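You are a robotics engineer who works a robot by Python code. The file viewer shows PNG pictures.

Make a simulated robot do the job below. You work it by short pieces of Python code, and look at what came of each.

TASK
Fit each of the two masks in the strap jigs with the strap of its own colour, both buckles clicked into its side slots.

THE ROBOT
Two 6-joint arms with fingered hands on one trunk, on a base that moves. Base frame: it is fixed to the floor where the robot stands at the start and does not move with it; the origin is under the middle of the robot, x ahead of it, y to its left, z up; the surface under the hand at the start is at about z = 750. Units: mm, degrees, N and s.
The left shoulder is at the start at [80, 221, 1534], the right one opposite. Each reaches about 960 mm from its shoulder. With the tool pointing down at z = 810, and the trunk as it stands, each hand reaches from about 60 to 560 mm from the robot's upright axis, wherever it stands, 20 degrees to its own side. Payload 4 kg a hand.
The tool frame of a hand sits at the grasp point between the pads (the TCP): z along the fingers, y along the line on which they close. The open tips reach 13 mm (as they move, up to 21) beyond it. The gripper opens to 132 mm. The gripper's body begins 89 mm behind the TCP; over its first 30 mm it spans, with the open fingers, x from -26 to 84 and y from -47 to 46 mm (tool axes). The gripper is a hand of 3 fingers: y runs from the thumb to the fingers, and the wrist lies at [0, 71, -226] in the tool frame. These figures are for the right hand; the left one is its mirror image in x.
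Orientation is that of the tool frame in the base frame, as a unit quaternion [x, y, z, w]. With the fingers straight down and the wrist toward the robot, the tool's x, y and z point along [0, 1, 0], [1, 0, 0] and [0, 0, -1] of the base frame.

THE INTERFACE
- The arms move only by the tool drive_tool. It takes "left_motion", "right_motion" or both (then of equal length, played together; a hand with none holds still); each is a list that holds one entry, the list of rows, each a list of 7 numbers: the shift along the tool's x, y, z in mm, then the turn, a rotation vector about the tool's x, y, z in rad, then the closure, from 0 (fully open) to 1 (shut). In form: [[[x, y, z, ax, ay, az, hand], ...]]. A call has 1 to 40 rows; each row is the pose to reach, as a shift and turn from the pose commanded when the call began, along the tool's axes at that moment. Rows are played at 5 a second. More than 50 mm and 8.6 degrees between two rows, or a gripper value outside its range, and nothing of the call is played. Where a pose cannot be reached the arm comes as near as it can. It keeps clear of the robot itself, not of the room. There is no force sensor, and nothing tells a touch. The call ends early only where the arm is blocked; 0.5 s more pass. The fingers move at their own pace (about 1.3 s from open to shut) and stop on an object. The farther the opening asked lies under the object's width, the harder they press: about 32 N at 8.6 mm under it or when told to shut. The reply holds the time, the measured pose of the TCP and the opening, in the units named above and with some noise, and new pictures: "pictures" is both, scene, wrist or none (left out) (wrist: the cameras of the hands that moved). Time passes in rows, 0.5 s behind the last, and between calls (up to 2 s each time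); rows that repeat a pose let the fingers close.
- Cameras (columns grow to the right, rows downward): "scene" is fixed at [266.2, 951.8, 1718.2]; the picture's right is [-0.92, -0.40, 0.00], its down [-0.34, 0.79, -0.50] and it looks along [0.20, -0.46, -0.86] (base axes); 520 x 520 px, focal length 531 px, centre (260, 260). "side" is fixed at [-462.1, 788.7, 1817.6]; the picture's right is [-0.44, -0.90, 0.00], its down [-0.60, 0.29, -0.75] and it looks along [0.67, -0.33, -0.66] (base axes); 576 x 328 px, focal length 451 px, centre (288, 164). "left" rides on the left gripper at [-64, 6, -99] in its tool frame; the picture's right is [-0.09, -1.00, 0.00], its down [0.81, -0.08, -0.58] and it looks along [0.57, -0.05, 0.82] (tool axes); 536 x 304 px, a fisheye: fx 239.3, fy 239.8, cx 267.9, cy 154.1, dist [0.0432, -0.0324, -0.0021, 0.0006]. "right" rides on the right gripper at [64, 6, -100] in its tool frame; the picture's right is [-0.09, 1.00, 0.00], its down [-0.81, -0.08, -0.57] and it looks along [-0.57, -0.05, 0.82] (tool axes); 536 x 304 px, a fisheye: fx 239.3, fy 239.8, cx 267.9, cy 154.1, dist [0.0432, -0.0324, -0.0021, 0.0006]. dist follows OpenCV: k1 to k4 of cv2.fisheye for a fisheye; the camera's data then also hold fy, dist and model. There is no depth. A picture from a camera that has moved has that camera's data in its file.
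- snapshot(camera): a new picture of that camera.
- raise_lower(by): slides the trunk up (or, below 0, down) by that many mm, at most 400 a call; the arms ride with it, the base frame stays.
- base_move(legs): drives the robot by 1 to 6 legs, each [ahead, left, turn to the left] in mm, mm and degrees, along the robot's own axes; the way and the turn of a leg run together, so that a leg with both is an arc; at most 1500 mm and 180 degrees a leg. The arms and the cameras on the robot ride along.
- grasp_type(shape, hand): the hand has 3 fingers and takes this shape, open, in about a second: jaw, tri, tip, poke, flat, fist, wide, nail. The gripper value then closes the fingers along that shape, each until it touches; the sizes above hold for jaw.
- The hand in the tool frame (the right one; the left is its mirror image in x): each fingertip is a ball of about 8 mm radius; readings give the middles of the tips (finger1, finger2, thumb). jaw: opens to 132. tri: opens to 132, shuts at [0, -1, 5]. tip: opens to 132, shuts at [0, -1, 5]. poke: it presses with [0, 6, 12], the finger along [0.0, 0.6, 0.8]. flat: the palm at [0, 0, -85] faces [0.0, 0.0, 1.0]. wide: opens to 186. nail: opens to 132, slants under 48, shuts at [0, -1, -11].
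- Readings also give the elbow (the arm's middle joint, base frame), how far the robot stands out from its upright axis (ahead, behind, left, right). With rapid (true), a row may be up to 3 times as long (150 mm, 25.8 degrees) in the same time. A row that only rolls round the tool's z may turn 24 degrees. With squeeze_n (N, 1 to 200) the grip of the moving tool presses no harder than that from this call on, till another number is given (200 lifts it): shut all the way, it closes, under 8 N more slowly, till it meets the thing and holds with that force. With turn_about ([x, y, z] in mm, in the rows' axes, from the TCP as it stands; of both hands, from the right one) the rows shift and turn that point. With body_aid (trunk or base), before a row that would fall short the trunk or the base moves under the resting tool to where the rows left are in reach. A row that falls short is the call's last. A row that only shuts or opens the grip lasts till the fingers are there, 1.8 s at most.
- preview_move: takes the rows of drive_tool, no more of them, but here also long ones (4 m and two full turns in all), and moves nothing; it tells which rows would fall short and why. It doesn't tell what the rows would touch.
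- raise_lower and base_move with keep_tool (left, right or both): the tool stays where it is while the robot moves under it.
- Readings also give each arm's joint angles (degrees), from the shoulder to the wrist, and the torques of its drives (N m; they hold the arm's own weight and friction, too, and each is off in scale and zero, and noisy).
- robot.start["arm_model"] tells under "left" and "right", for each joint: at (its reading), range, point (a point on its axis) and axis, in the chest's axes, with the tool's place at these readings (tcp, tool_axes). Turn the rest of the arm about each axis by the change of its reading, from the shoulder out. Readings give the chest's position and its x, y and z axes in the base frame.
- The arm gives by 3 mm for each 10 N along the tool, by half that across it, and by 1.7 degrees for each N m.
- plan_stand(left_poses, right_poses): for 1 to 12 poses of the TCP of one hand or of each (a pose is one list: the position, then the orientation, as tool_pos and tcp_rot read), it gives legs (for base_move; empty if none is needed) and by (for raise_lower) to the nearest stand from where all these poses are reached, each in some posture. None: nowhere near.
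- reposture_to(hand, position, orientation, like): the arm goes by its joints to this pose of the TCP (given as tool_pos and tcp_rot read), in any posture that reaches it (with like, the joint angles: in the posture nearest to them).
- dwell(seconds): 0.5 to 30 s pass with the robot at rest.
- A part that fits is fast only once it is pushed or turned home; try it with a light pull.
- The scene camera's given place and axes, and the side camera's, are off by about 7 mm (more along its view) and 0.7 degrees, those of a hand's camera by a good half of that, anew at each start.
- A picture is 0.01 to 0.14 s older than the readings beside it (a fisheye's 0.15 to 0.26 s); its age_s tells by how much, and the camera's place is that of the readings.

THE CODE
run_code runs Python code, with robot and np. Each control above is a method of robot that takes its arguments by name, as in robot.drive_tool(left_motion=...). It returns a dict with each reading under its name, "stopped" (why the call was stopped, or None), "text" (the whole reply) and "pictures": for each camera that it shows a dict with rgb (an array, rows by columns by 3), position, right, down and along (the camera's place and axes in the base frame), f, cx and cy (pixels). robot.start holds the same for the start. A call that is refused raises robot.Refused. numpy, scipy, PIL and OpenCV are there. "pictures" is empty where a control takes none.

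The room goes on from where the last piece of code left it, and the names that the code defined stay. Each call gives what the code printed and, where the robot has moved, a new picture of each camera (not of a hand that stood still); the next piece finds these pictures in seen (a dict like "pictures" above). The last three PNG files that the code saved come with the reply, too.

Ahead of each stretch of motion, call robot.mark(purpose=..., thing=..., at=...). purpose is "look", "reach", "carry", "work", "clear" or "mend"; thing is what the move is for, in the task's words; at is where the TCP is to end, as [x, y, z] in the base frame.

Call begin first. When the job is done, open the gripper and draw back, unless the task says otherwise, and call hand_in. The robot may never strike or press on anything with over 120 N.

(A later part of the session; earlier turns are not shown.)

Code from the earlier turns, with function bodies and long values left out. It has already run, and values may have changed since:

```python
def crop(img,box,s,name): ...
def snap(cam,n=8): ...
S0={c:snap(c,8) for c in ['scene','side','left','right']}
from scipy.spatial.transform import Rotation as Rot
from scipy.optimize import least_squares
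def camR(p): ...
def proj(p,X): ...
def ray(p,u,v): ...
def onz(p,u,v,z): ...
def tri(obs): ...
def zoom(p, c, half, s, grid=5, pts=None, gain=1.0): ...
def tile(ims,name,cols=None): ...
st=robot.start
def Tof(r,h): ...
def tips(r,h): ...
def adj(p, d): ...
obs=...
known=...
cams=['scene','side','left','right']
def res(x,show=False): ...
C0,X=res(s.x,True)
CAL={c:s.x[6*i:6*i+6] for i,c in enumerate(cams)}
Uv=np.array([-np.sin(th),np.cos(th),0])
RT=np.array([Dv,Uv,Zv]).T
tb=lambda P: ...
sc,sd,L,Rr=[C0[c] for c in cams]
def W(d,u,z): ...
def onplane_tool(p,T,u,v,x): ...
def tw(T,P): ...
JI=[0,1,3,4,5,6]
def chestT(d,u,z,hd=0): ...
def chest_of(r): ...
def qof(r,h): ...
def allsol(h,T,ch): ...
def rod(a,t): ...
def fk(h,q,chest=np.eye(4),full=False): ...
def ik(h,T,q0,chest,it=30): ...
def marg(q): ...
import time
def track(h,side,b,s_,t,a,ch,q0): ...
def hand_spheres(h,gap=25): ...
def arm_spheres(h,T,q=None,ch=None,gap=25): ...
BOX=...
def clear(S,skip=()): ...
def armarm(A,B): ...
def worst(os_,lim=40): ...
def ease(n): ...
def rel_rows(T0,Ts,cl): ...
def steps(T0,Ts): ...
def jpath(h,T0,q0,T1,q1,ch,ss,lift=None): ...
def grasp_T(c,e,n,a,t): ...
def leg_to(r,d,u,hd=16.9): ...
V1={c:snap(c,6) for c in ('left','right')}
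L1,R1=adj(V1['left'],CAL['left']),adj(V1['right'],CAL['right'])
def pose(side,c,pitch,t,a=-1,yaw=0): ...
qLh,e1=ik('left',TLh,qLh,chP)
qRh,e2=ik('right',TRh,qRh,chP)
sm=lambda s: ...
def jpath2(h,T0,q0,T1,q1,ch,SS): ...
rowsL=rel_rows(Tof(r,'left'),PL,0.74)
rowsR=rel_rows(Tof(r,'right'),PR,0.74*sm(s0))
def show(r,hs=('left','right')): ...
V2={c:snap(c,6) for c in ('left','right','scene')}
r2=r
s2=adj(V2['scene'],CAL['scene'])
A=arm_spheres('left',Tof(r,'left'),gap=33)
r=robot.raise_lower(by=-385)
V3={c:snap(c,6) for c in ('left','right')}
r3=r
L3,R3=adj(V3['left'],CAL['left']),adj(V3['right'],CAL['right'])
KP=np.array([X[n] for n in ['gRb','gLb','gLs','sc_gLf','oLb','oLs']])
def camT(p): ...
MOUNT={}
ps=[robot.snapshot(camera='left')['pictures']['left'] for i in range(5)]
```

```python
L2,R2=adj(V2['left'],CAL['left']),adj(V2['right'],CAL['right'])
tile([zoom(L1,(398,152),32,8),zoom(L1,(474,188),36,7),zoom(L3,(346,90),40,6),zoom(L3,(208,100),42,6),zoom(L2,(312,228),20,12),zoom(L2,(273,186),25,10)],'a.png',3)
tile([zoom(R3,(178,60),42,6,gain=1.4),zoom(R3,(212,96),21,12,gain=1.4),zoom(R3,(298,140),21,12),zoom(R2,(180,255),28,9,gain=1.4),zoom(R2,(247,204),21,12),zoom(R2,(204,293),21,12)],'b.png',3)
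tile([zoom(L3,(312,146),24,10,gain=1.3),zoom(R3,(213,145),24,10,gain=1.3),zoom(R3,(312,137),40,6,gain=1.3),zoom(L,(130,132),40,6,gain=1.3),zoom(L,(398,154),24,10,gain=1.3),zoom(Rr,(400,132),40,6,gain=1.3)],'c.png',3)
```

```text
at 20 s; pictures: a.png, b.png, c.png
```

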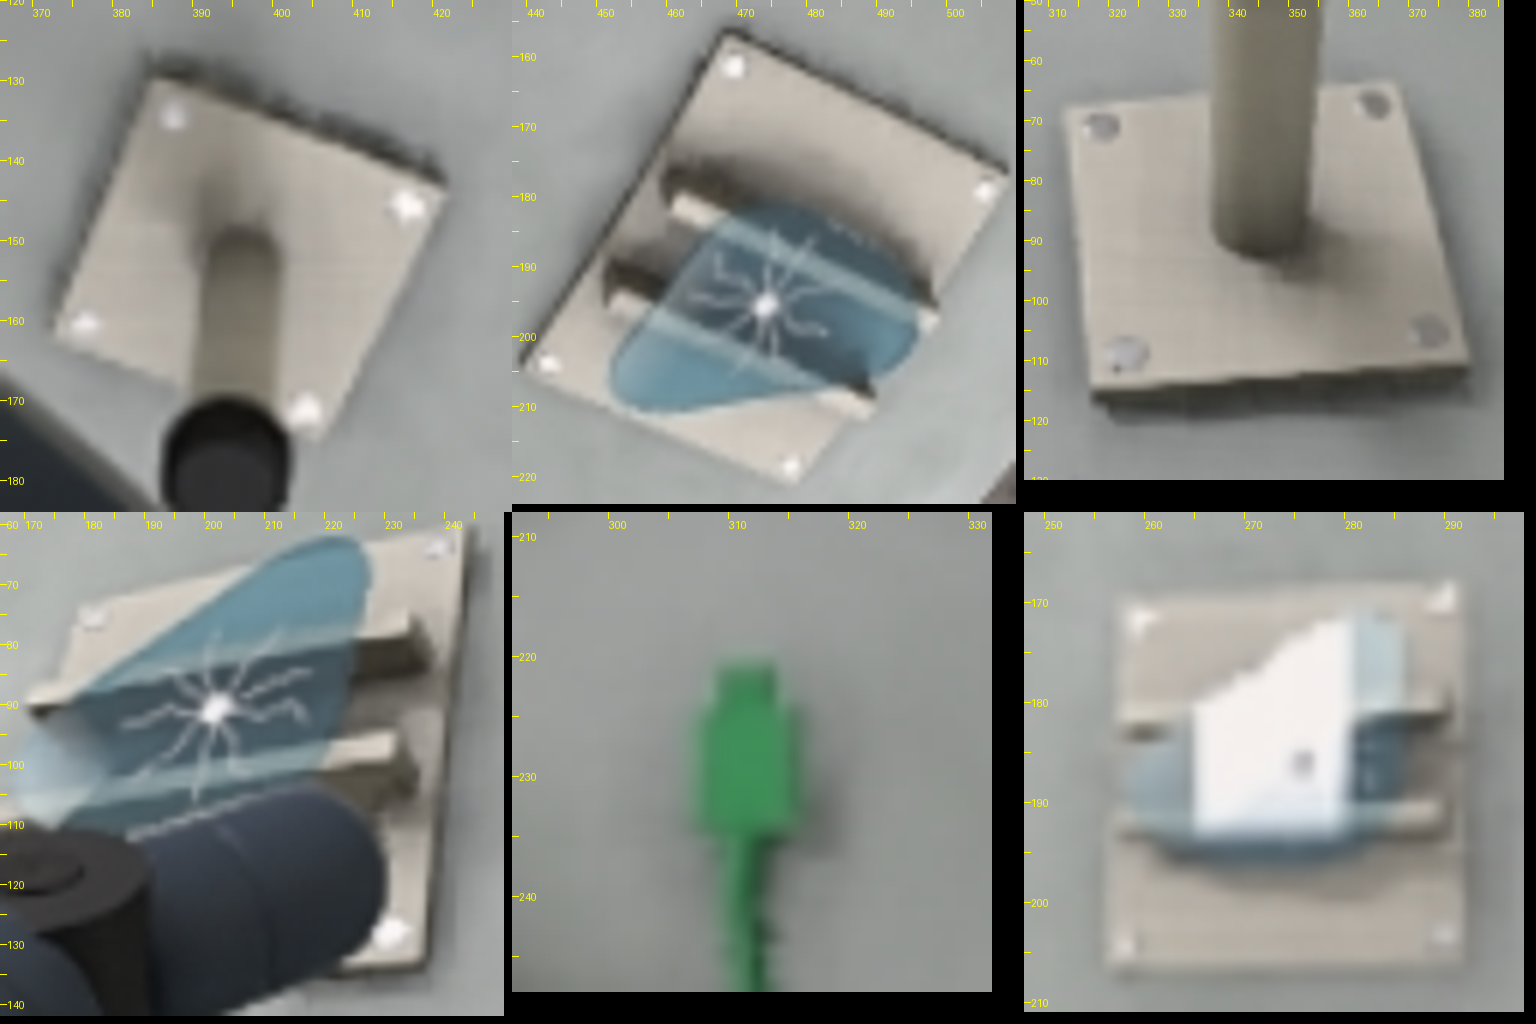

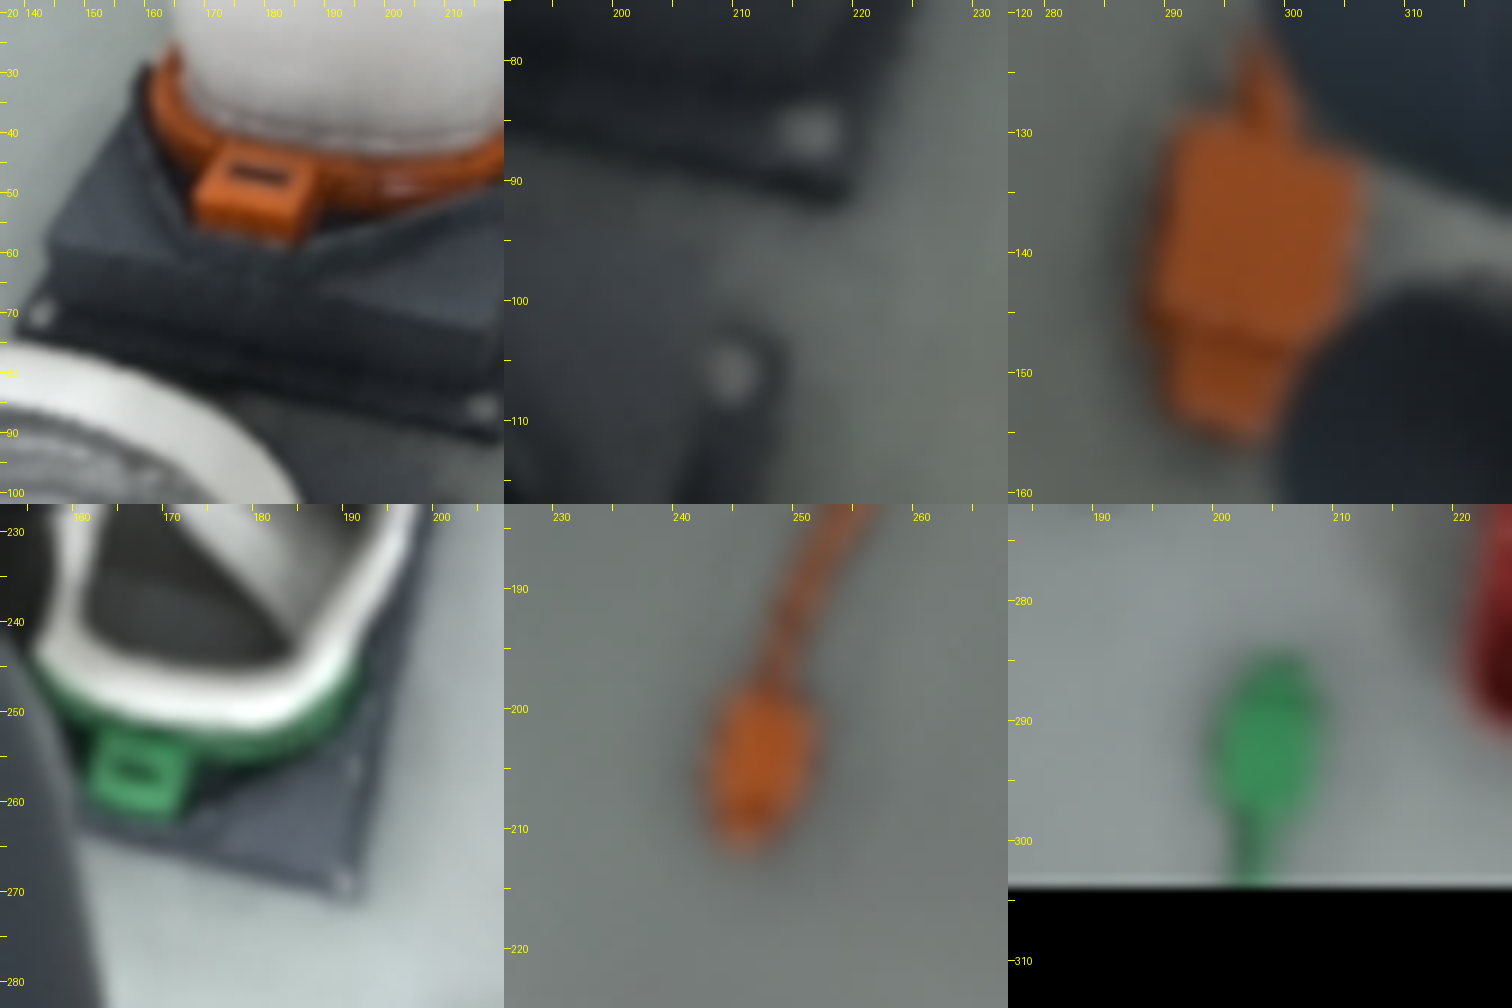

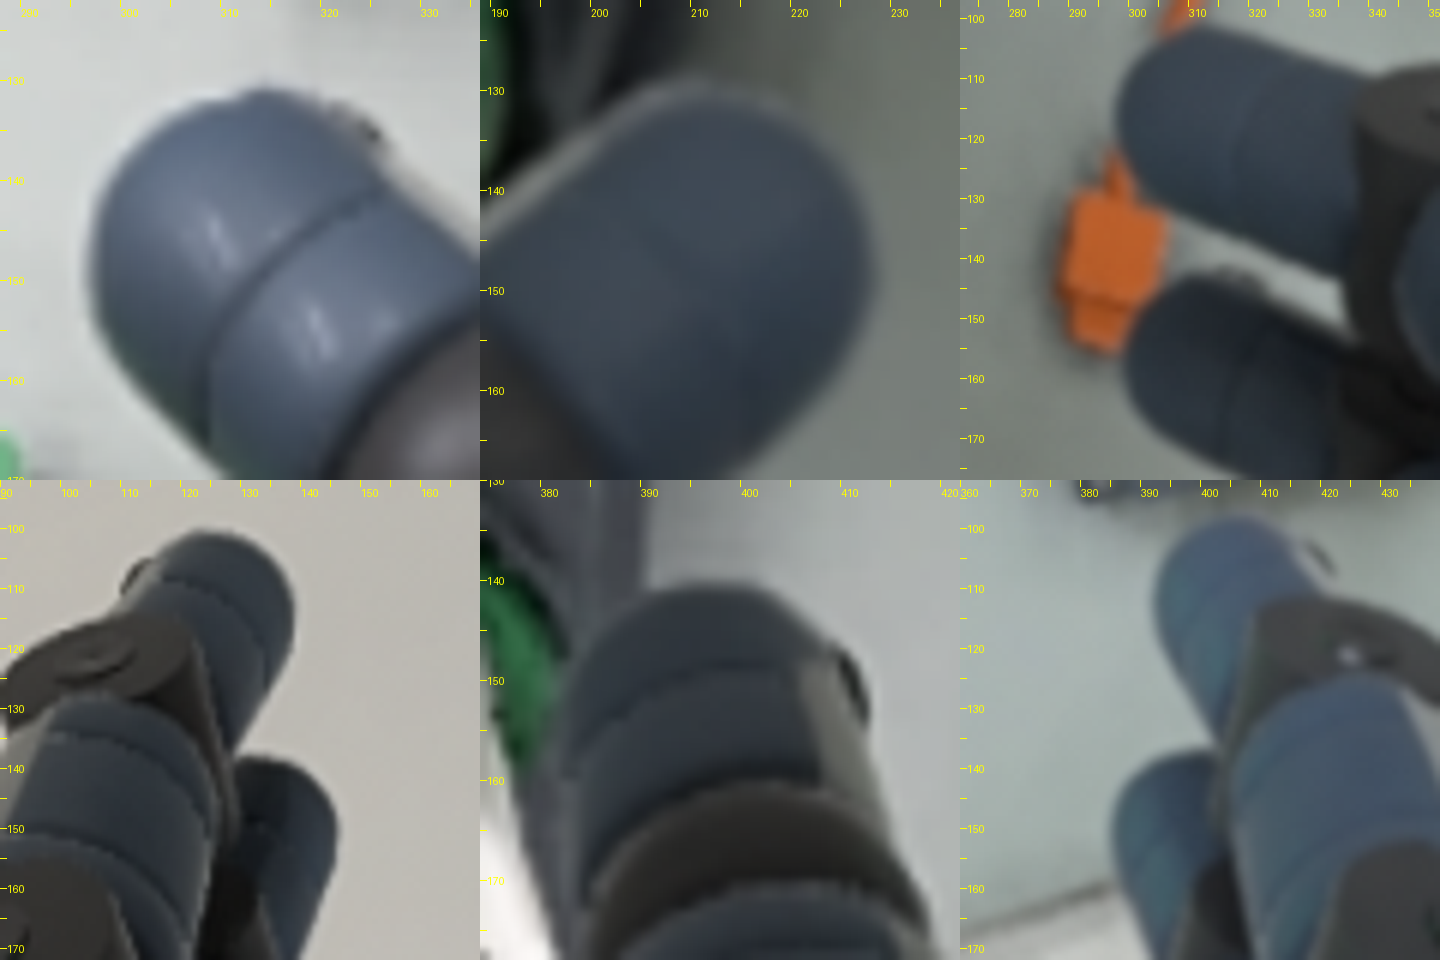

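```python
# nominal mounts (averaged)
for h,sx in(('left',-1),('right',1)):
    M=np.eye(4);M[:3,:3]=Rot.from_rotvec(np.radians([-26.5,-29.12*sx,92.0*sx])).as_matrix();M[:3,3]=[64*sx,6,-99.4];MOUNT[h]=M
def mkview(h,p,r=None,stand=0):
    """tool pose = mean of the TCP reading and the camera reading"""
    T=camT(p)@np.linalg.inv(MOUNT[h])
    if r is not None:
        T2=Tof(r,h);Rm=Rot.from_matrix([T[:3,:3],T2[:3,:3]]).mean().as_matrix()
        pc=np.array(p['position'])-Rm@MOUNT[h][:3,3];T=np.eye(4);T[:3,:3]=Rm;T[:3,3]=(pc+T2[:3,3])/2
    return dict(h=h,p=p,T=T,stand=stand)
def dT(d):
    M=np.eye(4);M[:3,:3]=Rot.from_rotvec(d[3:6]).as_matrix();M[:3,3]=d[:3];return M
def setcam(p,C):
    q=dict(p);q['position']=C[:3,3];q['right'],q['down'],q['along']=C[:3,:3].T;return q
VIEW={'L0':mkview('left',S0['left'],st,0),'R0':mkview('right',S0['right'],st,0),
      'L1':mkview('left',V1['left'],None,1),'R1':mkview('right',V1['right'],None,1),
      'L2':mkview('left',V2['left'],r2,1),'R2':mkview('right',V2['right'],r2,1),
      'L3':mkview('left',V3['left'],r3,1),'R3':mkview('right',V3['right'],r3,1)}
OB={n:{{'left':'L0','right':'R0'}.get(c,c):uv for c,uv in o.items()} for n,o in obs.items()}
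def addobs(v,**kw):
    for n,uv in kw.items():OB.setdefault(n,{})[v]=uv
addobs('L1',pA=(387.6,134.4),pB=(416.9,145.7),pC=(404.3,171.3),pD=(376.7,160.4),pE=(469.7,161.5),pF=(505.5,179.2),pG=(477.9,218.6),pH=(443.3,203.8),star=(474.3,195.5),gLb=(460.4,110.75))
addobs('L3',pC=(319,71),pD=(364.5,67.5),pB=(323,108.8),pA=(373.5,105.2),pG=(181.5,75.5),pH=(238.7,63.7),pE=(231,128),star=(202,90.7),gLb=(281.9,188.15))
addobs('L2',pG=(259.5,171.7),pH=(289.7,169.7),pE=(290,203.3),pF=(258,204.2),star=(275.8,186),gLb=(311.6,229))
addobs('R3',oLs=(179,47),sc_oLb=(143,70.2),sc_oLf=(216.5,86),sc_gRf=(210,106),oLb=(297.2,138.6))
addobs('R2',gLs=(167.3,256.7),sc_gLf=(190,269.2),oLb=(247.4,203.7),gRb=(204.2,293.3))
addobs('R1',gRb=(277,179),sc_gLf=(301.7,197.2),gLs=(332.7,215.6))
addobs('L0',gRs=(344.3,125.7))
TIPOBS={'left':[((-12,74.4,4.9),(124.7,115)),((12,74.3,5.1),(133.3,150.8)),((0,-74.9,4.2),(396.8,154.5)),((-12,24.6,4.7),(214.8,119.6)),((12,25.2,5.1),(215.2,158.2)),((0,-26.3,4.1),(312.2,147.3))],
        'right':[((12,74.2,4.9),(406.5,112.7)),((-12,74.5,5.1),(398.3,150)),((0,-74.8,4.2),(131.5,153.3)),((12,25.2,5.6),(313.8,117)),((-12,25.3,5.4),(314,157)),((0,-26,4.3),(212.7,146.3))]}
PRI=dict(X);PRI['gRs']=W(771,74,793)
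STAND={0:np.zeros(6)}
def standT(d):
    c=W(700,200,780);M=dT(d);M[:3,3]+=c-M[:3,:3]@c;return M
def camof(v,cal=None,so=None,dv=None):
    V=VIEW[v] if isinstance(v,str) else v
    cal=CAL[V['h']] if cal is None else cal
    so=STAND.get(V['stand'],np.zeros(6)) if so is None else so
    dv=V.get('d',np.zeros(6)) if dv is None else dv
    return setcam(V['p'],standT(so)@V['T']@dT(dv)@MOUNT[V['h']]@dT(cal))
def BA(verbose=True):
    names=list(OB);vs=list(VIEW);ns=max(V['stand'] for V in VIEW.values())
    for n in names:
        if n not in PRI:PRI[n]=tri([(camof(v) if v in VIEW else adj(S0[v],CAL[v]),*uv) for v,uv in OB[n].items()])[0]
    x0=np.r_[np.ravel([CAL[c] for c in cams]),np.ravel([STAND.get(k+1,np.zeros(6)) for k in range(ns)]),np.ravel([VIEW[v].get('d',np.zeros(6)) for v in vs]),np.ravel([PRI[n] for n in names])]
    byv={}
    for i,n in enumerate(names):
        for v,uv in OB[n].items():byv.setdefault(v,[]).append((i,*uv,1.5 if 'corner' in n else 0.4))
    byv={v:np.array(a) for v,a in byv.items()}
    def un(x):
        cal=dict(zip(cams,x[:24].reshape(4,6)));so=np.r_[np.zeros(6),x[24:24+6*ns]].reshape(-1,6);k=24+6*ns
        return cal,so,dict(zip(vs,x[k:k+6*len(vs)].reshape(-1,6))),x[k+6*len(vs):].reshape(-1,3)
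    def f(x,show=False):
        cal,so,dv,Xs=un(x);r=[];Xn=dict(zip(names,Xs))
        for v,a in byv.items():
            c=camof(v,cal[VIEW[v]['h']],so[VIEW[v]['stand']],dv[v]) if v in VIEW else adj(S0[v],cal[v])
            e=proj(c,Xs[a[:,0].astype(int)])-a[:,1:3];r.append((e/a[:,3:4]).ravel())
            if show:print(v,'rms %.2f'%np.sqrt((e**2).mean()),[(names[int(i)],x_.round(1).tolist()) for i,x_ in zip(a[:,0],e) if np.abs(x_).max()>0.9])
        for c,Pk,uv in known[:8]:r.append((proj(adj(S0[c],cal[c]),Pk)[0]-uv)/0.6)
        for h in TIPOBS:
            c=setcam(S0[h],MOUNT[h]@dT(cal[h]));e=proj(c,[a for a,b in TIPOBS[h]])-[b for a,b in TIPOBS[h]];r.append(e.ravel()/0.8)
            if show:print('tips',h,e.round(1).tolist())
        for i,c in enumerate(cams):
            k=1 if i<2 else .6;r+=[cal[c][:3]/(np.array([5,5,8])*k),cal[c][3:]/np.radians(.5*k)]
        for k in range(1,ns+1):r.append(so[k]/[6,6,.3,np.radians(.02),np.radians(.02),np.radians(.4)])
        for v in vs:r.append(dv[v]/np.r_[[.6]*3,[np.radians(.08)]*3])
        def same(ns_,s):
            z=np.array([Xn[n][2] for n in ns_ if n in Xn]);r.append((z-z.mean())/s);return z.mean()
        zb=same(['oRb','oLb','gRb','gLb'],.3);same([n for n in names if n.startswith('sc_')],.3);same(['oLs','gLs','gRs','oRs'],.3);same(['pA','pB','pC','pD'],.2);same(['pE','pF','pG','pH'],.2)
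        r.append(np.array([(Xn['corner'][2]-zb+7)/2,(Xn['cornerB'][2]-zb+7)/2]))
        return np.concatenate(r)
    s=least_squares(f,x0,loss='soft_l1',x_scale='jac',max_nfev=25)
    cal,so,dv,Xs=un(s.x);CAL.update(cal)
    for k in range(ns+1):STAND[k]=so[k]
    for v in vs:VIEW[v]['d']=dv[v]
    PRI.update(dict(zip(names,Xs)))
    if verbose:
        f(s.x,True)
        for c in cams:print(c,CAL[c][:3],np.degrees(CAL[c][3:]))
        for k in STAND:print('stand',k,STAND[k][:3],np.degrees(STAND[k][3:]))
        print({n:tb(PRI[n]).round(1).tolist() for n in names if n[0] in 'og' or n in('pA','pE','sc_oLf')})
t0=time.time();BA();print(time.time()-t0)
```

```text
scene rms 0.53 [('corner', [0.2, 2.5])]
side rms 0.35 [('cornerB', [1.1, -0.1])]
R0 rms 0.42 [('cornerB', [0.6, -1.0])]
L0 rms 0.14 []
R3 rms 0.20 []
R2 rms 0.17 []
R1 rms 0.17 []
L1 rms 0.10 []
L3 rms 0.11 []
L2 rms 0.15 []
tips left [[-0.4, -0.6], [0.2, 0.9], [-1.7, 0.3], [0.0, -0.8], [0.0, 0.1], [2.4, 0.8]]
tips right [[0.1, -0.5], [0.1, 0.9], [1.2, 0.4], [0.1, -1.2], [-0.4, 0.2], [0.0, 0.2]]
scene [-2.88 -4.36  4.51] [0.17 0.01 0.13]
side [ 0.93  0.09 -1.6 ] [ 0.12  0.34 -0.16]
left [ 2.11 -2.58  1.08] [-0.34  0.01  0.07]
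right [ 2.37 -0.55  3.34] [ 0.37 -0.07 -0.18]
stand 0 [0. 0. 0.] [0. 0. 0.]
stand 1 [-0.38  1.37  0.09] [ 0.   -0.    0.02]
{'oRb': [578.4, -283.9, 757.6], 'oLb': [600.4, 73.0, 757.7], 'gRb': [667.9, 323.6, 757.6], 'gLb': [667.5, 679.3, 757.6], 'oLs': [770.3, 7.1, 793.3], 'gLs': [770.2, 252.2, 793.3], 'sc_oLf': [713.6, 25.8, 756.4], 'pA': [753.7, 753.9, 754.3], 'pE': [614.2, 744.2, 751.8], 'gRs': [770.6, 75.0, 793.3]}
11.64465045928955
at 20 s; pictures: none, as the robot has not moved
```

```python
c=camof('L3')
Q=np.array([tb(onz(c,u,v,757.6)) for u,v in[(270.3,201.6),(293.3,201.3),(293.3,174.4),(270.7,175.3)]]);print(Q,[np.linalg.norm(Q[i]-Q[(i+1)%4]) for i in range(4)])
Qt=np.array([tb(onz(c,u,v,755.3)) for u,v in[(276,166.5),(289,166)]]);print(Qt)
ax=(Q[2]+Q[3]-Q[0]-Q[1]);print('yaw',np.degrees(np.arctan2(-ax[0],ax[1])),Q.mean(0))
print('frame edge',[tb(onz(c,u,v,797)) for u,v in[(187,204),(193,220),(194,250),(192,300)]], tb(c['position']))
def hand_spheres(h,gap=25):
    s=1 if h=='right' else -1;y=gap/2+8.6
    S=[]
    for x,sg in((12,1),(-12,1),(0,-1)):
        S+=[(x,sg*y,4.6,8),(x,sg*(y*.85+17),-17,9.5),(x,sg*(y*.65+27),-32,10.5),(x,sg*(y*.45+38),-48,11.5),(x,sg*37,-70,11.5)]
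    S+=[(0,20,-112,30),(0,-20,-112,30),(0,10,-152,35),(0,35,-183,37),(0,71,-226,52),(70*s,6,-103,15),(78*s,6,-112,13),(48*s,3,-110,10)]
    return np.array(S,float)
BOX['yellow']=((505,498,750),(615.5,640,801));BOX['yellow2']=((505,498,750),(608,660,801))
ch=chest_of(r)
for yaw in(10,13,16):
    T=pose(1,W(667.5,675,757.6),0,60,-1,yaw);q,e=ik('left',T,qLh,ch);print(yaw,q,worst([clear(arm_spheres('left',T,q,ch,gap=26))]))
```

```text
[[658.04 668.14 757.6 ]
 [676.9  667.88 757.6 ]
 [676.97 690.49 757.6 ]
 [657.76 690.68 757.6 ]] [np.float64(18.86179334235294), np.float64(22.604123677605592), np.float64(19.211493447321693), np.float64(22.545585331967917)]
[[661.69 699.17 755.3 ]
 [673.01 698.95 755.3 ]]
yaw 0.2610546104850153 [667.42 679.3  757.6 ]
frame edge [array([605.52, 658.04, 797.  ]), array([612.11, 646.6 , 797.  ]), array([615.06, 625.67, 797.  ]), array([615.67, 590.51, 797.  ])] [703.07 628.51 944.53]
10 [-22.56  19.13  92.58 -51.3  -90.86 159.22] {'table': (-2.2, 10), 'yellow': (1.0, 3), 'yellow2': (8.5, 3)}
13 [-22.27  20.6   90.38 -52.22 -92.4  161.35] {'table': (-2.2, 10), 'yellow': (3.5, 3), 'yellow2': (11.0, 3)}
16 [-21.94  22.08  88.13 -53.05 -93.91 163.48] {'table': (-2.2, 10), 'yellow': (6.1, 3), 'yellow2': (13.6, 3)}
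at 20 s; pictures: none, as the robot has not moved
```

```python
from scipy.spatial.transform import Slerp
def Tv(v):
    V=VIEW[v];return standT(STAND.get(V['stand'],np.zeros(6)))@V['T']@dT(V.get('d',np.zeros(6)))
def lin(T0,T1,n):
    sl=Slerp([0,1],Rot.from_matrix([T0[:3,:3],T1[:3,:3]]));out=[]
    for s in ease(n):
        T=np.eye(4);T[:3,:3]=sl(min(s,1)).as_matrix();T[:3,3]=T0[:3,3]*(1-s)+T1[:3,3]*s;out.append(T)
    return out
CUR=1;NV=[3]
def look(r,hs=('left','right'),n=6):
    NV[0]+=1;out=[]
    for h in hs:
        k=h[0].upper()+str(NV[0]);VIEW[k]=mkview(h,snap(h,n),r,CUR);VIEW[k]['r']=r;VIEW[k]['tips']=np.array(r[h+'_fingertips']);out.append(k)
    print('views',out);return out
def full(k,name,pts=None,gain=1.2):
    c=camof(k);zoom(c,(268,152),(268,152),3,grid=10,pts=None if pts is None else proj(c,pts),gain=gain).save(name)
T0=Tv('L3');T1=pose(1,W(669.3,677,757.6+14),0,60,-1,10)
robot.mark(purpose='reach',thing='left buckle of the green strap',at=T1[:3,3].round().tolist())
P_=lin(T0,T1,6)
r=robot.drive_tool(left_motion=[rel_rows(T0,P_,np.linspace(.75,.803,6))],pictures='none');show(r,['left'])
k,=look(r,['left']);print(tb(T1[:3,3]),tb(Tv(k)[:3,3]),np.degrees(Rot.from_matrix(T1[:3,:3].T@Tv(k)[:3,:3]).as_rotvec()))
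c=camof(k);zoom(c,(268,160),(90,70),8,pts=np.r_[proj(c,Q@RT.T),proj(c,tw(Tv(k),VIEW[k]['tips']))],gain=1.2).save('a.png')
```

```text
t 22.1 stopped None chest [ 108.61  446.93 1150.  ]
left tcp [672.04 673.94 780.2 ] gap 25.3 tips [[-12.0, 20.4, 6.0], [12.6, 21.3, 6.1], [-0.7, -21.5, 4.6]] q [-22.7  19.7  94.8 -51.4 -92.6 157.3] tq [-1.37 17.14  7.01 -0.75  0.38 -0.11]
views ['L4']
[671.18 676.22 778.9 ] [672.02 675.65 779.98] [-0.03  0.11 -0.09]
at 22 s; pictures: scene, left, side, a.png
```

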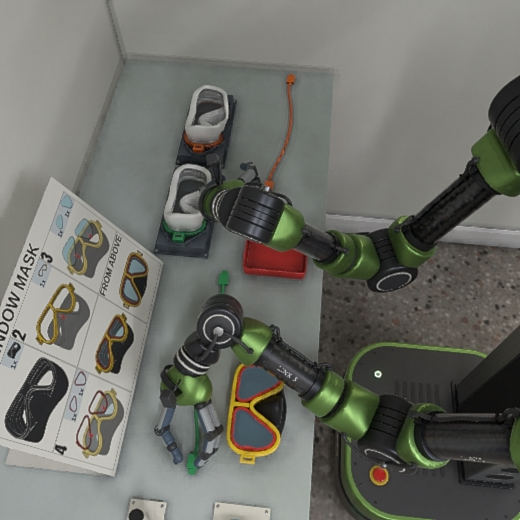

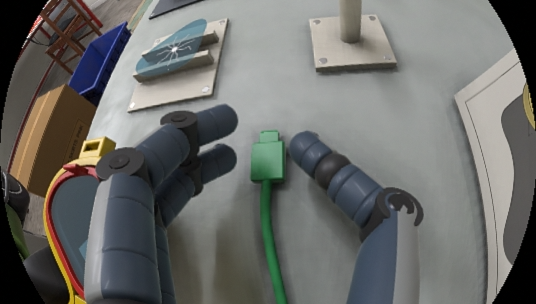

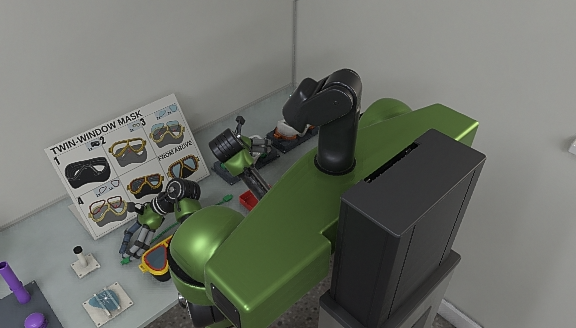

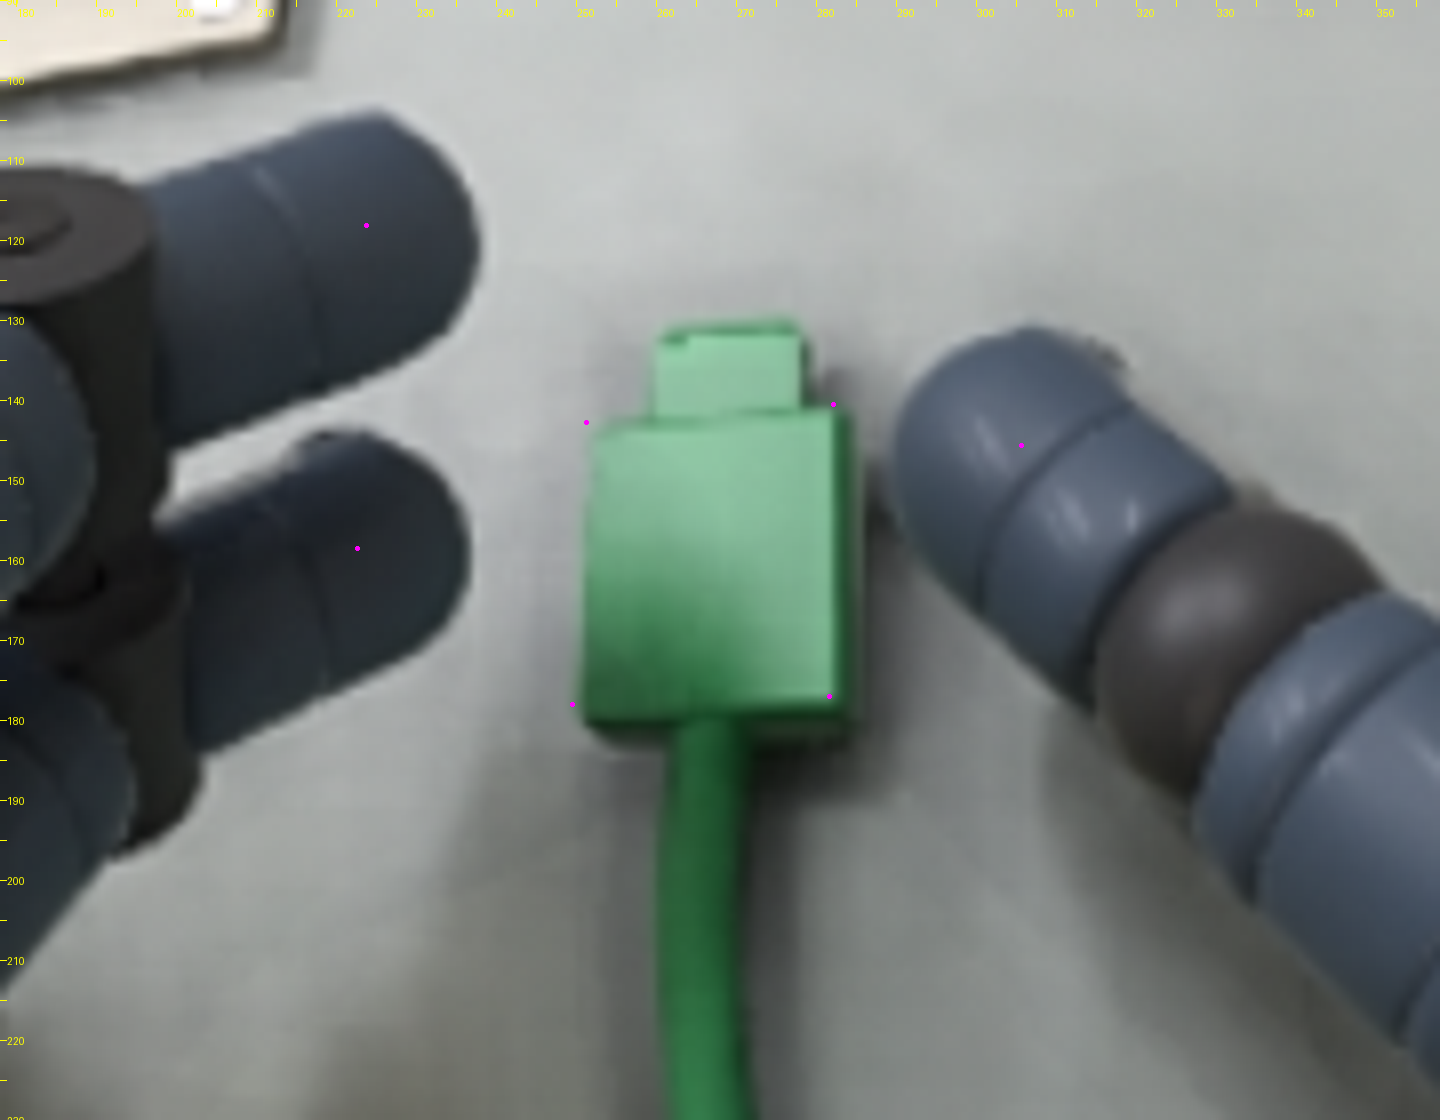

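```python
c=camof('L4')
def centroid_bright(c,n,half=5):
    u,v=proj(c,PRI[n])[0];return u,v
print({n:proj(c,PRI[n])[0].round(1) for n in['pA','pB','pC','pD','pE','pF','pG','pH','star']})
tile([zoom(c,(354,44),(50,34),7,pts=proj(c,[PRI[n] for n in['pA','pB','pC','pD']])),zoom(c,(178,66),(56,50),6,pts=proj(c,[PRI[n] for n in['pE','pF','pG','pH','star']])),zoom(c,(268,160),(26,32),11,gain=1.7)],'a.png')
```

```text
{'pA': array([386. ,  57.3]), 'pB': array([321.8,  61.5]), 'pC': array([315.9,  22.8]), 'pD': array([371.2,  19. ]), 'pE': array([205.8,  89.8]), 'pF': array([132.1, 105.9]), 'pG': array([157.5,  42.2]), 'pH': array([221.3,  23.1]), 'star': array([174.6,  50.2])}
at 22 s; pictures: none, as the robot has not moved
```

View /workdir/runs/start0/a.png

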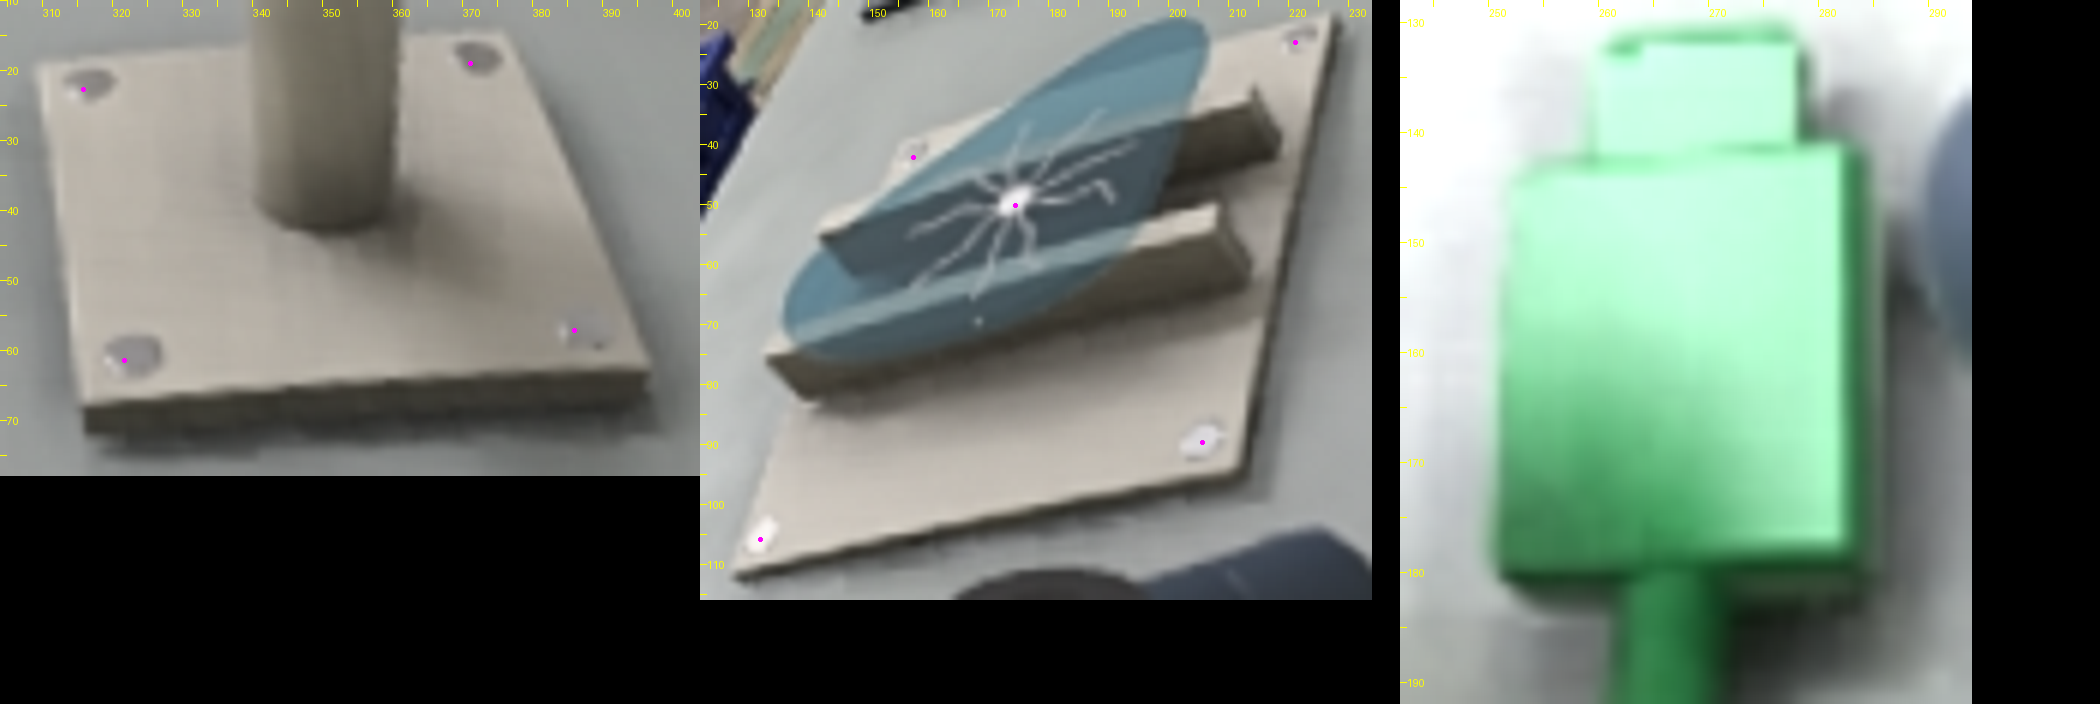

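```python
addobs('L4',pA=(387.6,57.3),pB=(323,60.8),pC=(316.9,21.9),pD=(372.3,18.2),pE=(205.5,89.5),pF=(132.2,105),pG=(157.8,41),pH=(221.7,22.5),star=(174.6,49.3),gLb=(266.5,160.0))
TIPOBS['left']+=[((-12,20.5,5.4),(221.8,120.2)),((12,21.2,5.5),(221.7,159)),((0,-21.7,4.4),(305.3,147.3))]
BA()
c=camof('L4');zb=PRI['gLb'][2]
Q=np.array([tb(onz(c,u,v,zb)) for u,v in[(250.3,179.8),(282,177.8),(282.2,141),(251.8,143.2)]]);print(Q,[np.linalg.norm(Q[i]-Q[(i+1)%4]) for i in range(4)])
for hh in(6,7,8,9):print(hh,proj(c,(Q-[0,0,hh])@RT.T).round(1).tolist())
# plate thickness
P1=onz(c,316,67.6,PRI['pB'][2]-0.5)
for hh in(3,4,5,6):print('plate',hh,proj(c,P1-[0,0,hh]))
print('tips',tb(tw(Tv('L4'),VIEW['L4']['tips'])),tb(c['position']))
```

```text
scene rms 0.53 [('corner', [0.2, 2.5])]
side rms 0.34 [('cornerB', [1.0, -0.1])]
R0 rms 0.42 [('cornerB', [0.6, -1.0])]
L0 rms 0.14 []
R3 rms 0.20 []
R2 rms 0.17 []
R1 rms 0.18 []
L1 rms 0.14 []
L3 rms 0.09 []
L2 rms 0.21 []
L4 rms 0.13 []
tips left [[-0.6, -0.4], [0.0, 1.1], [-2.2, 0.7], [-0.4, -0.4], [-0.3, 0.3], [1.9, 1.1], [1.2, -1.1], [0.6, -0.4], [0.0, 0.1]]
tips right [[0.1, -0.5], [0.1, 0.9], [1.1, 0.4], [0.1, -1.2], [-0.4, 0.2], [0.0, 0.2]]
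scene [-2.81 -4.46  4.85] [0.17 0.01 0.12]
side [ 1.01  0.09 -1.16] [ 0.12  0.34 -0.17]
left [ 2.4  -2.9   0.91] [-0.41 -0.01  0.02]
right [ 2.37 -0.56  3.36] [ 0.37 -0.07 -0.18]
stand 0 [0. 0. 0.] [0. 0. 0.]
stand 1 [-0.46  1.27  0.09] [ 0.   -0.    0.05]
{'oRb': [578.4, -284.0, 757.5], 'oLb': [600.3, 72.8, 757.6], 'gRb': [667.8, 323.4, 757.5], 'gLb': [667.4, 679.0, 757.5], 'oLs': [770.2, 7.1, 793.3], 'gLs': [770.0, 252.1, 793.4], 'sc_oLf': [713.5, 25.7, 756.5], 'pA': [753.6, 752.9, 756.0], 'pE': [614.5, 743.2, 753.2], 'gRs': [770.5, 75.0, 793.3]}
[[658.19 667.27 757.49]
 [676.71 667.72 757.49]
 [676.57 690.48 757.49]
 [657.67 690.57 757.49]] [np.float64(18.518766051987477), np.float64(22.766835129800576), np.float64(18.9003857520939), np.float64(23.307601668362725)]
6 [[253.3, 182.7], [283.9, 180.9], [284.0, 145.2], [254.6, 147.2]]
7 [[253.8, 183.2], [284.2, 181.3], [284.3, 145.9], [255.1, 147.9]]
8 [[254.3, 183.6], [284.5, 181.8], [284.6, 146.6], [255.5, 148.5]]
9 [[254.8, 184.1], [284.8, 182.3], [284.8, 147.2], [255.9, 149.1]]
plate 3 [[316.33  70.43]]
plate 4 [[316.43  71.35]]
plate 5 [[316.53  72.27]]
plate 6 [[316.64  73.18]]
tips [[654.36 687.45 792.88]
 [646.75 674.66 773.27]
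 [691.26 679.74 771.34]] [700.68 627.84 882.92]
at 22 s; pictures: none, as the robot has not moved
```

```python
def shifted(T,dv):
    T=T.copy();T[:3,3]+=RT@np.array(dv,float);return T
T0=Tv('L4')
seq=[((0,0,-5),.803),((-.3,0,-10),.803),((-.5,0,-13.3),.803),((-.5,0,-14.3),.835),((-.7,0,-15.2),.87),((-.8,0,-15.6),.91),((-.8,0,-15.6),.95),((-.8,0,-15.6),.95)]
r=robot.drive_tool(left_motion=[rel_rows(T0,[shifted(T0,a) for a,b in seq],[b for a,b in seq])],pictures='none');show(r,['left'])
k,=look(r,['left']);print(tb(Tv(k)[:3,3]-T0[:3,3]),np.degrees(Rot.from_matrix(T0[:3,:3].T@Tv(k)[:3,:3]).as_rotvec()));print('tips',tb(tw(Tv(k),VIEW[k]['tips'])))
c=camof(k);zoom(c,(268,150),(70,55),10,pts=np.r_[proj(c,Q@RT.T),proj(c,tw(Tv(k),VIEW[k]['tips']))],gain=1.4).save('a.png')
```

```text
t 24.6 stopped None chest [ 108.24  446.73 1150.  ]
left tcp [671.41 673.92 765.9 ] gap 14.2 tips [[-11.3, -1.3, -1.9], [12.2, 17.6, 5.4], [0.2, -8.3, -0.8]] q [-22.7  18.9  93.6 -51.4 -91.3 158.9] tq [-1.12 14.26  5.18  0.38 -0.29  0.36]
views ['L5']
[ -0.34  -0.74 -13.91] [ 0.17 -0.04  0.02]
tips [[675.64 679.3  775.57]
 [650.14 673.54 758.85]
 [678.97 674.1  763.56]]
at 25 s; pictures: scene, left, side, a.png
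```

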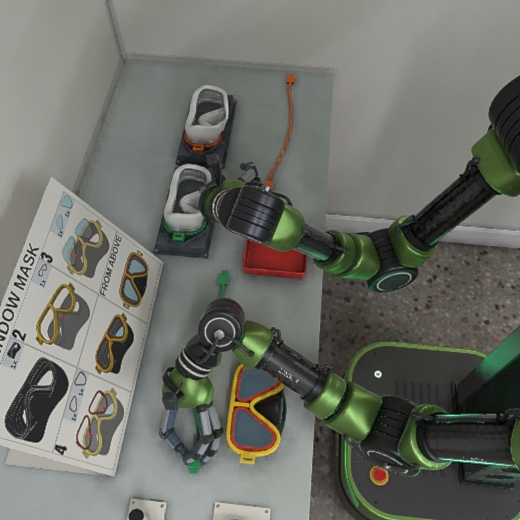

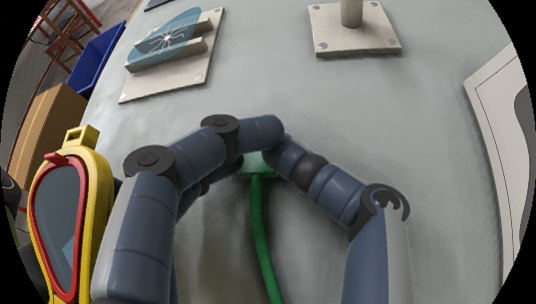

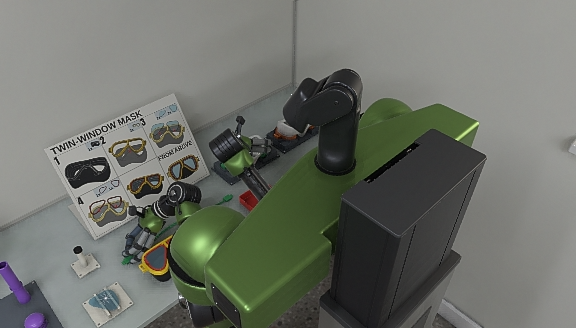

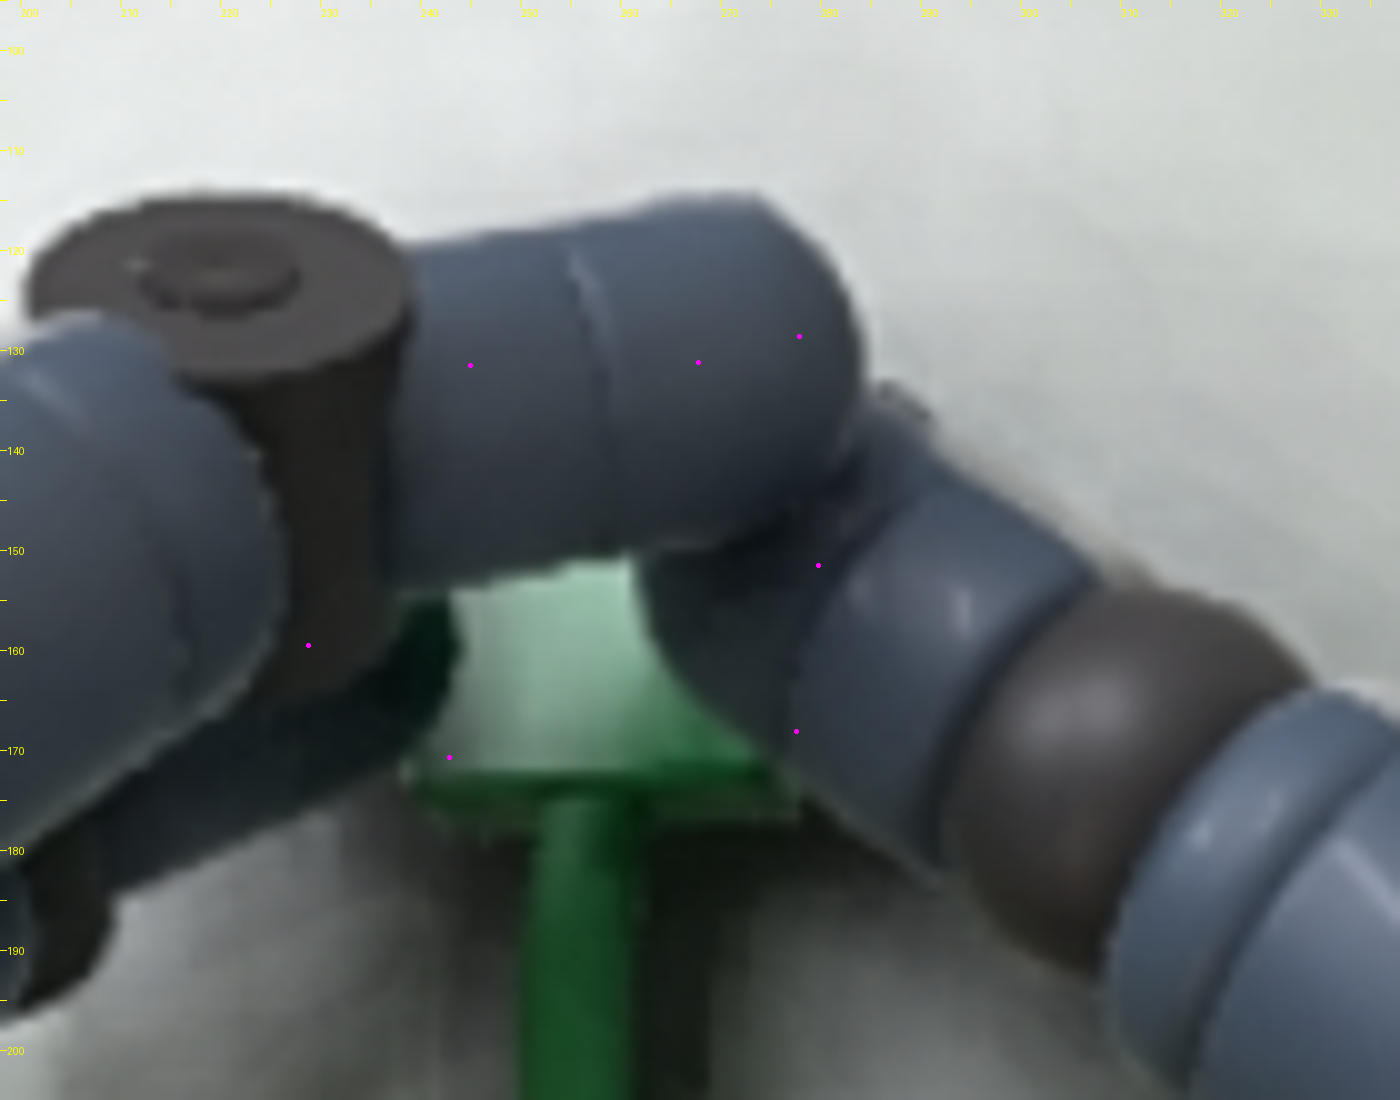

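```python
def turned(T,c,axis,deg):
    M=np.eye(4);M[:3,:3]=Rot.from_rotvec(np.array(axis)/np.linalg.norm(axis)*np.radians(deg)).as_matrix();M[:3,3]=c-M[:3,:3]@c;return M@T
robot.mark(purpose='mend',thing='left buckle of the green strap',at=r['left_tool_pos'])
Tcmd=shifted(Tv('L4'),(-.8,0,-15.6))
cpin=tw(Tcmd,[6,0,5])[0]
T1=shifted(turned(Tcmd,cpin,Uv,2.5),(0,0,4.5))
print(tb(tw(T1,[[12,21.3,5.6],[0,-21.5,4.4],[12,17,5.4],[0,-15.8,4.2]])))
r=robot.drive_tool(left_motion=[rel_rows(Tcmd,lin(Tcmd,T1,3),[.86,.803,.803])],pictures='none');show(r,['left']);Tcmd=T1
k,=look(r,['left']);print(tb(Tv(k)[:3,3]-Tcmd[:3,3]),np.degrees(Rot.from_matrix(Tcmd[:3,:3].T@Tv(k)[:3,:3]).as_rotvec()));print('tips',tb(tw(Tv(k),VIEW[k]['tips'])))
c=camof(k);zoom(c,(268,150),(70,55),10,pts=np.r_[proj(c,Q@RT.T),proj(c,tw(Tv(k),VIEW[k]['tips']))],gain=1.4).save('a.png')
```

```text
[[646.28 674.55 763.87]
 [690.21 679.2  758.81]
 [650.33 674.32 762.44]
 [684.91 679.12 760.93]]
t 25.7 stopped None chest [ 108.61  446.93 1150.  ]
left tcp [669.97 674.36 768.3 ] gap 23.5 tips [[-11.6, 10.1, 1.8], [11.4, 22.1, 4.8], [-0.1, -15.3, 1.1]] q [-22.4  19.9  92.7 -50.6 -93.  156.8] tq [-1.07 18.22  7.29 -0.84  0.25 -0.12]
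views ['L6']
[-0.57 -0.26 -0.34] [ 0.05 -0.32  0.23]
tips [[664.2  683.24 780.22]
 [645.26 674.07 764.75]
 [684.43 676.24 762.34]]
at 26 s; pictures: scene, left, side, a.png
```

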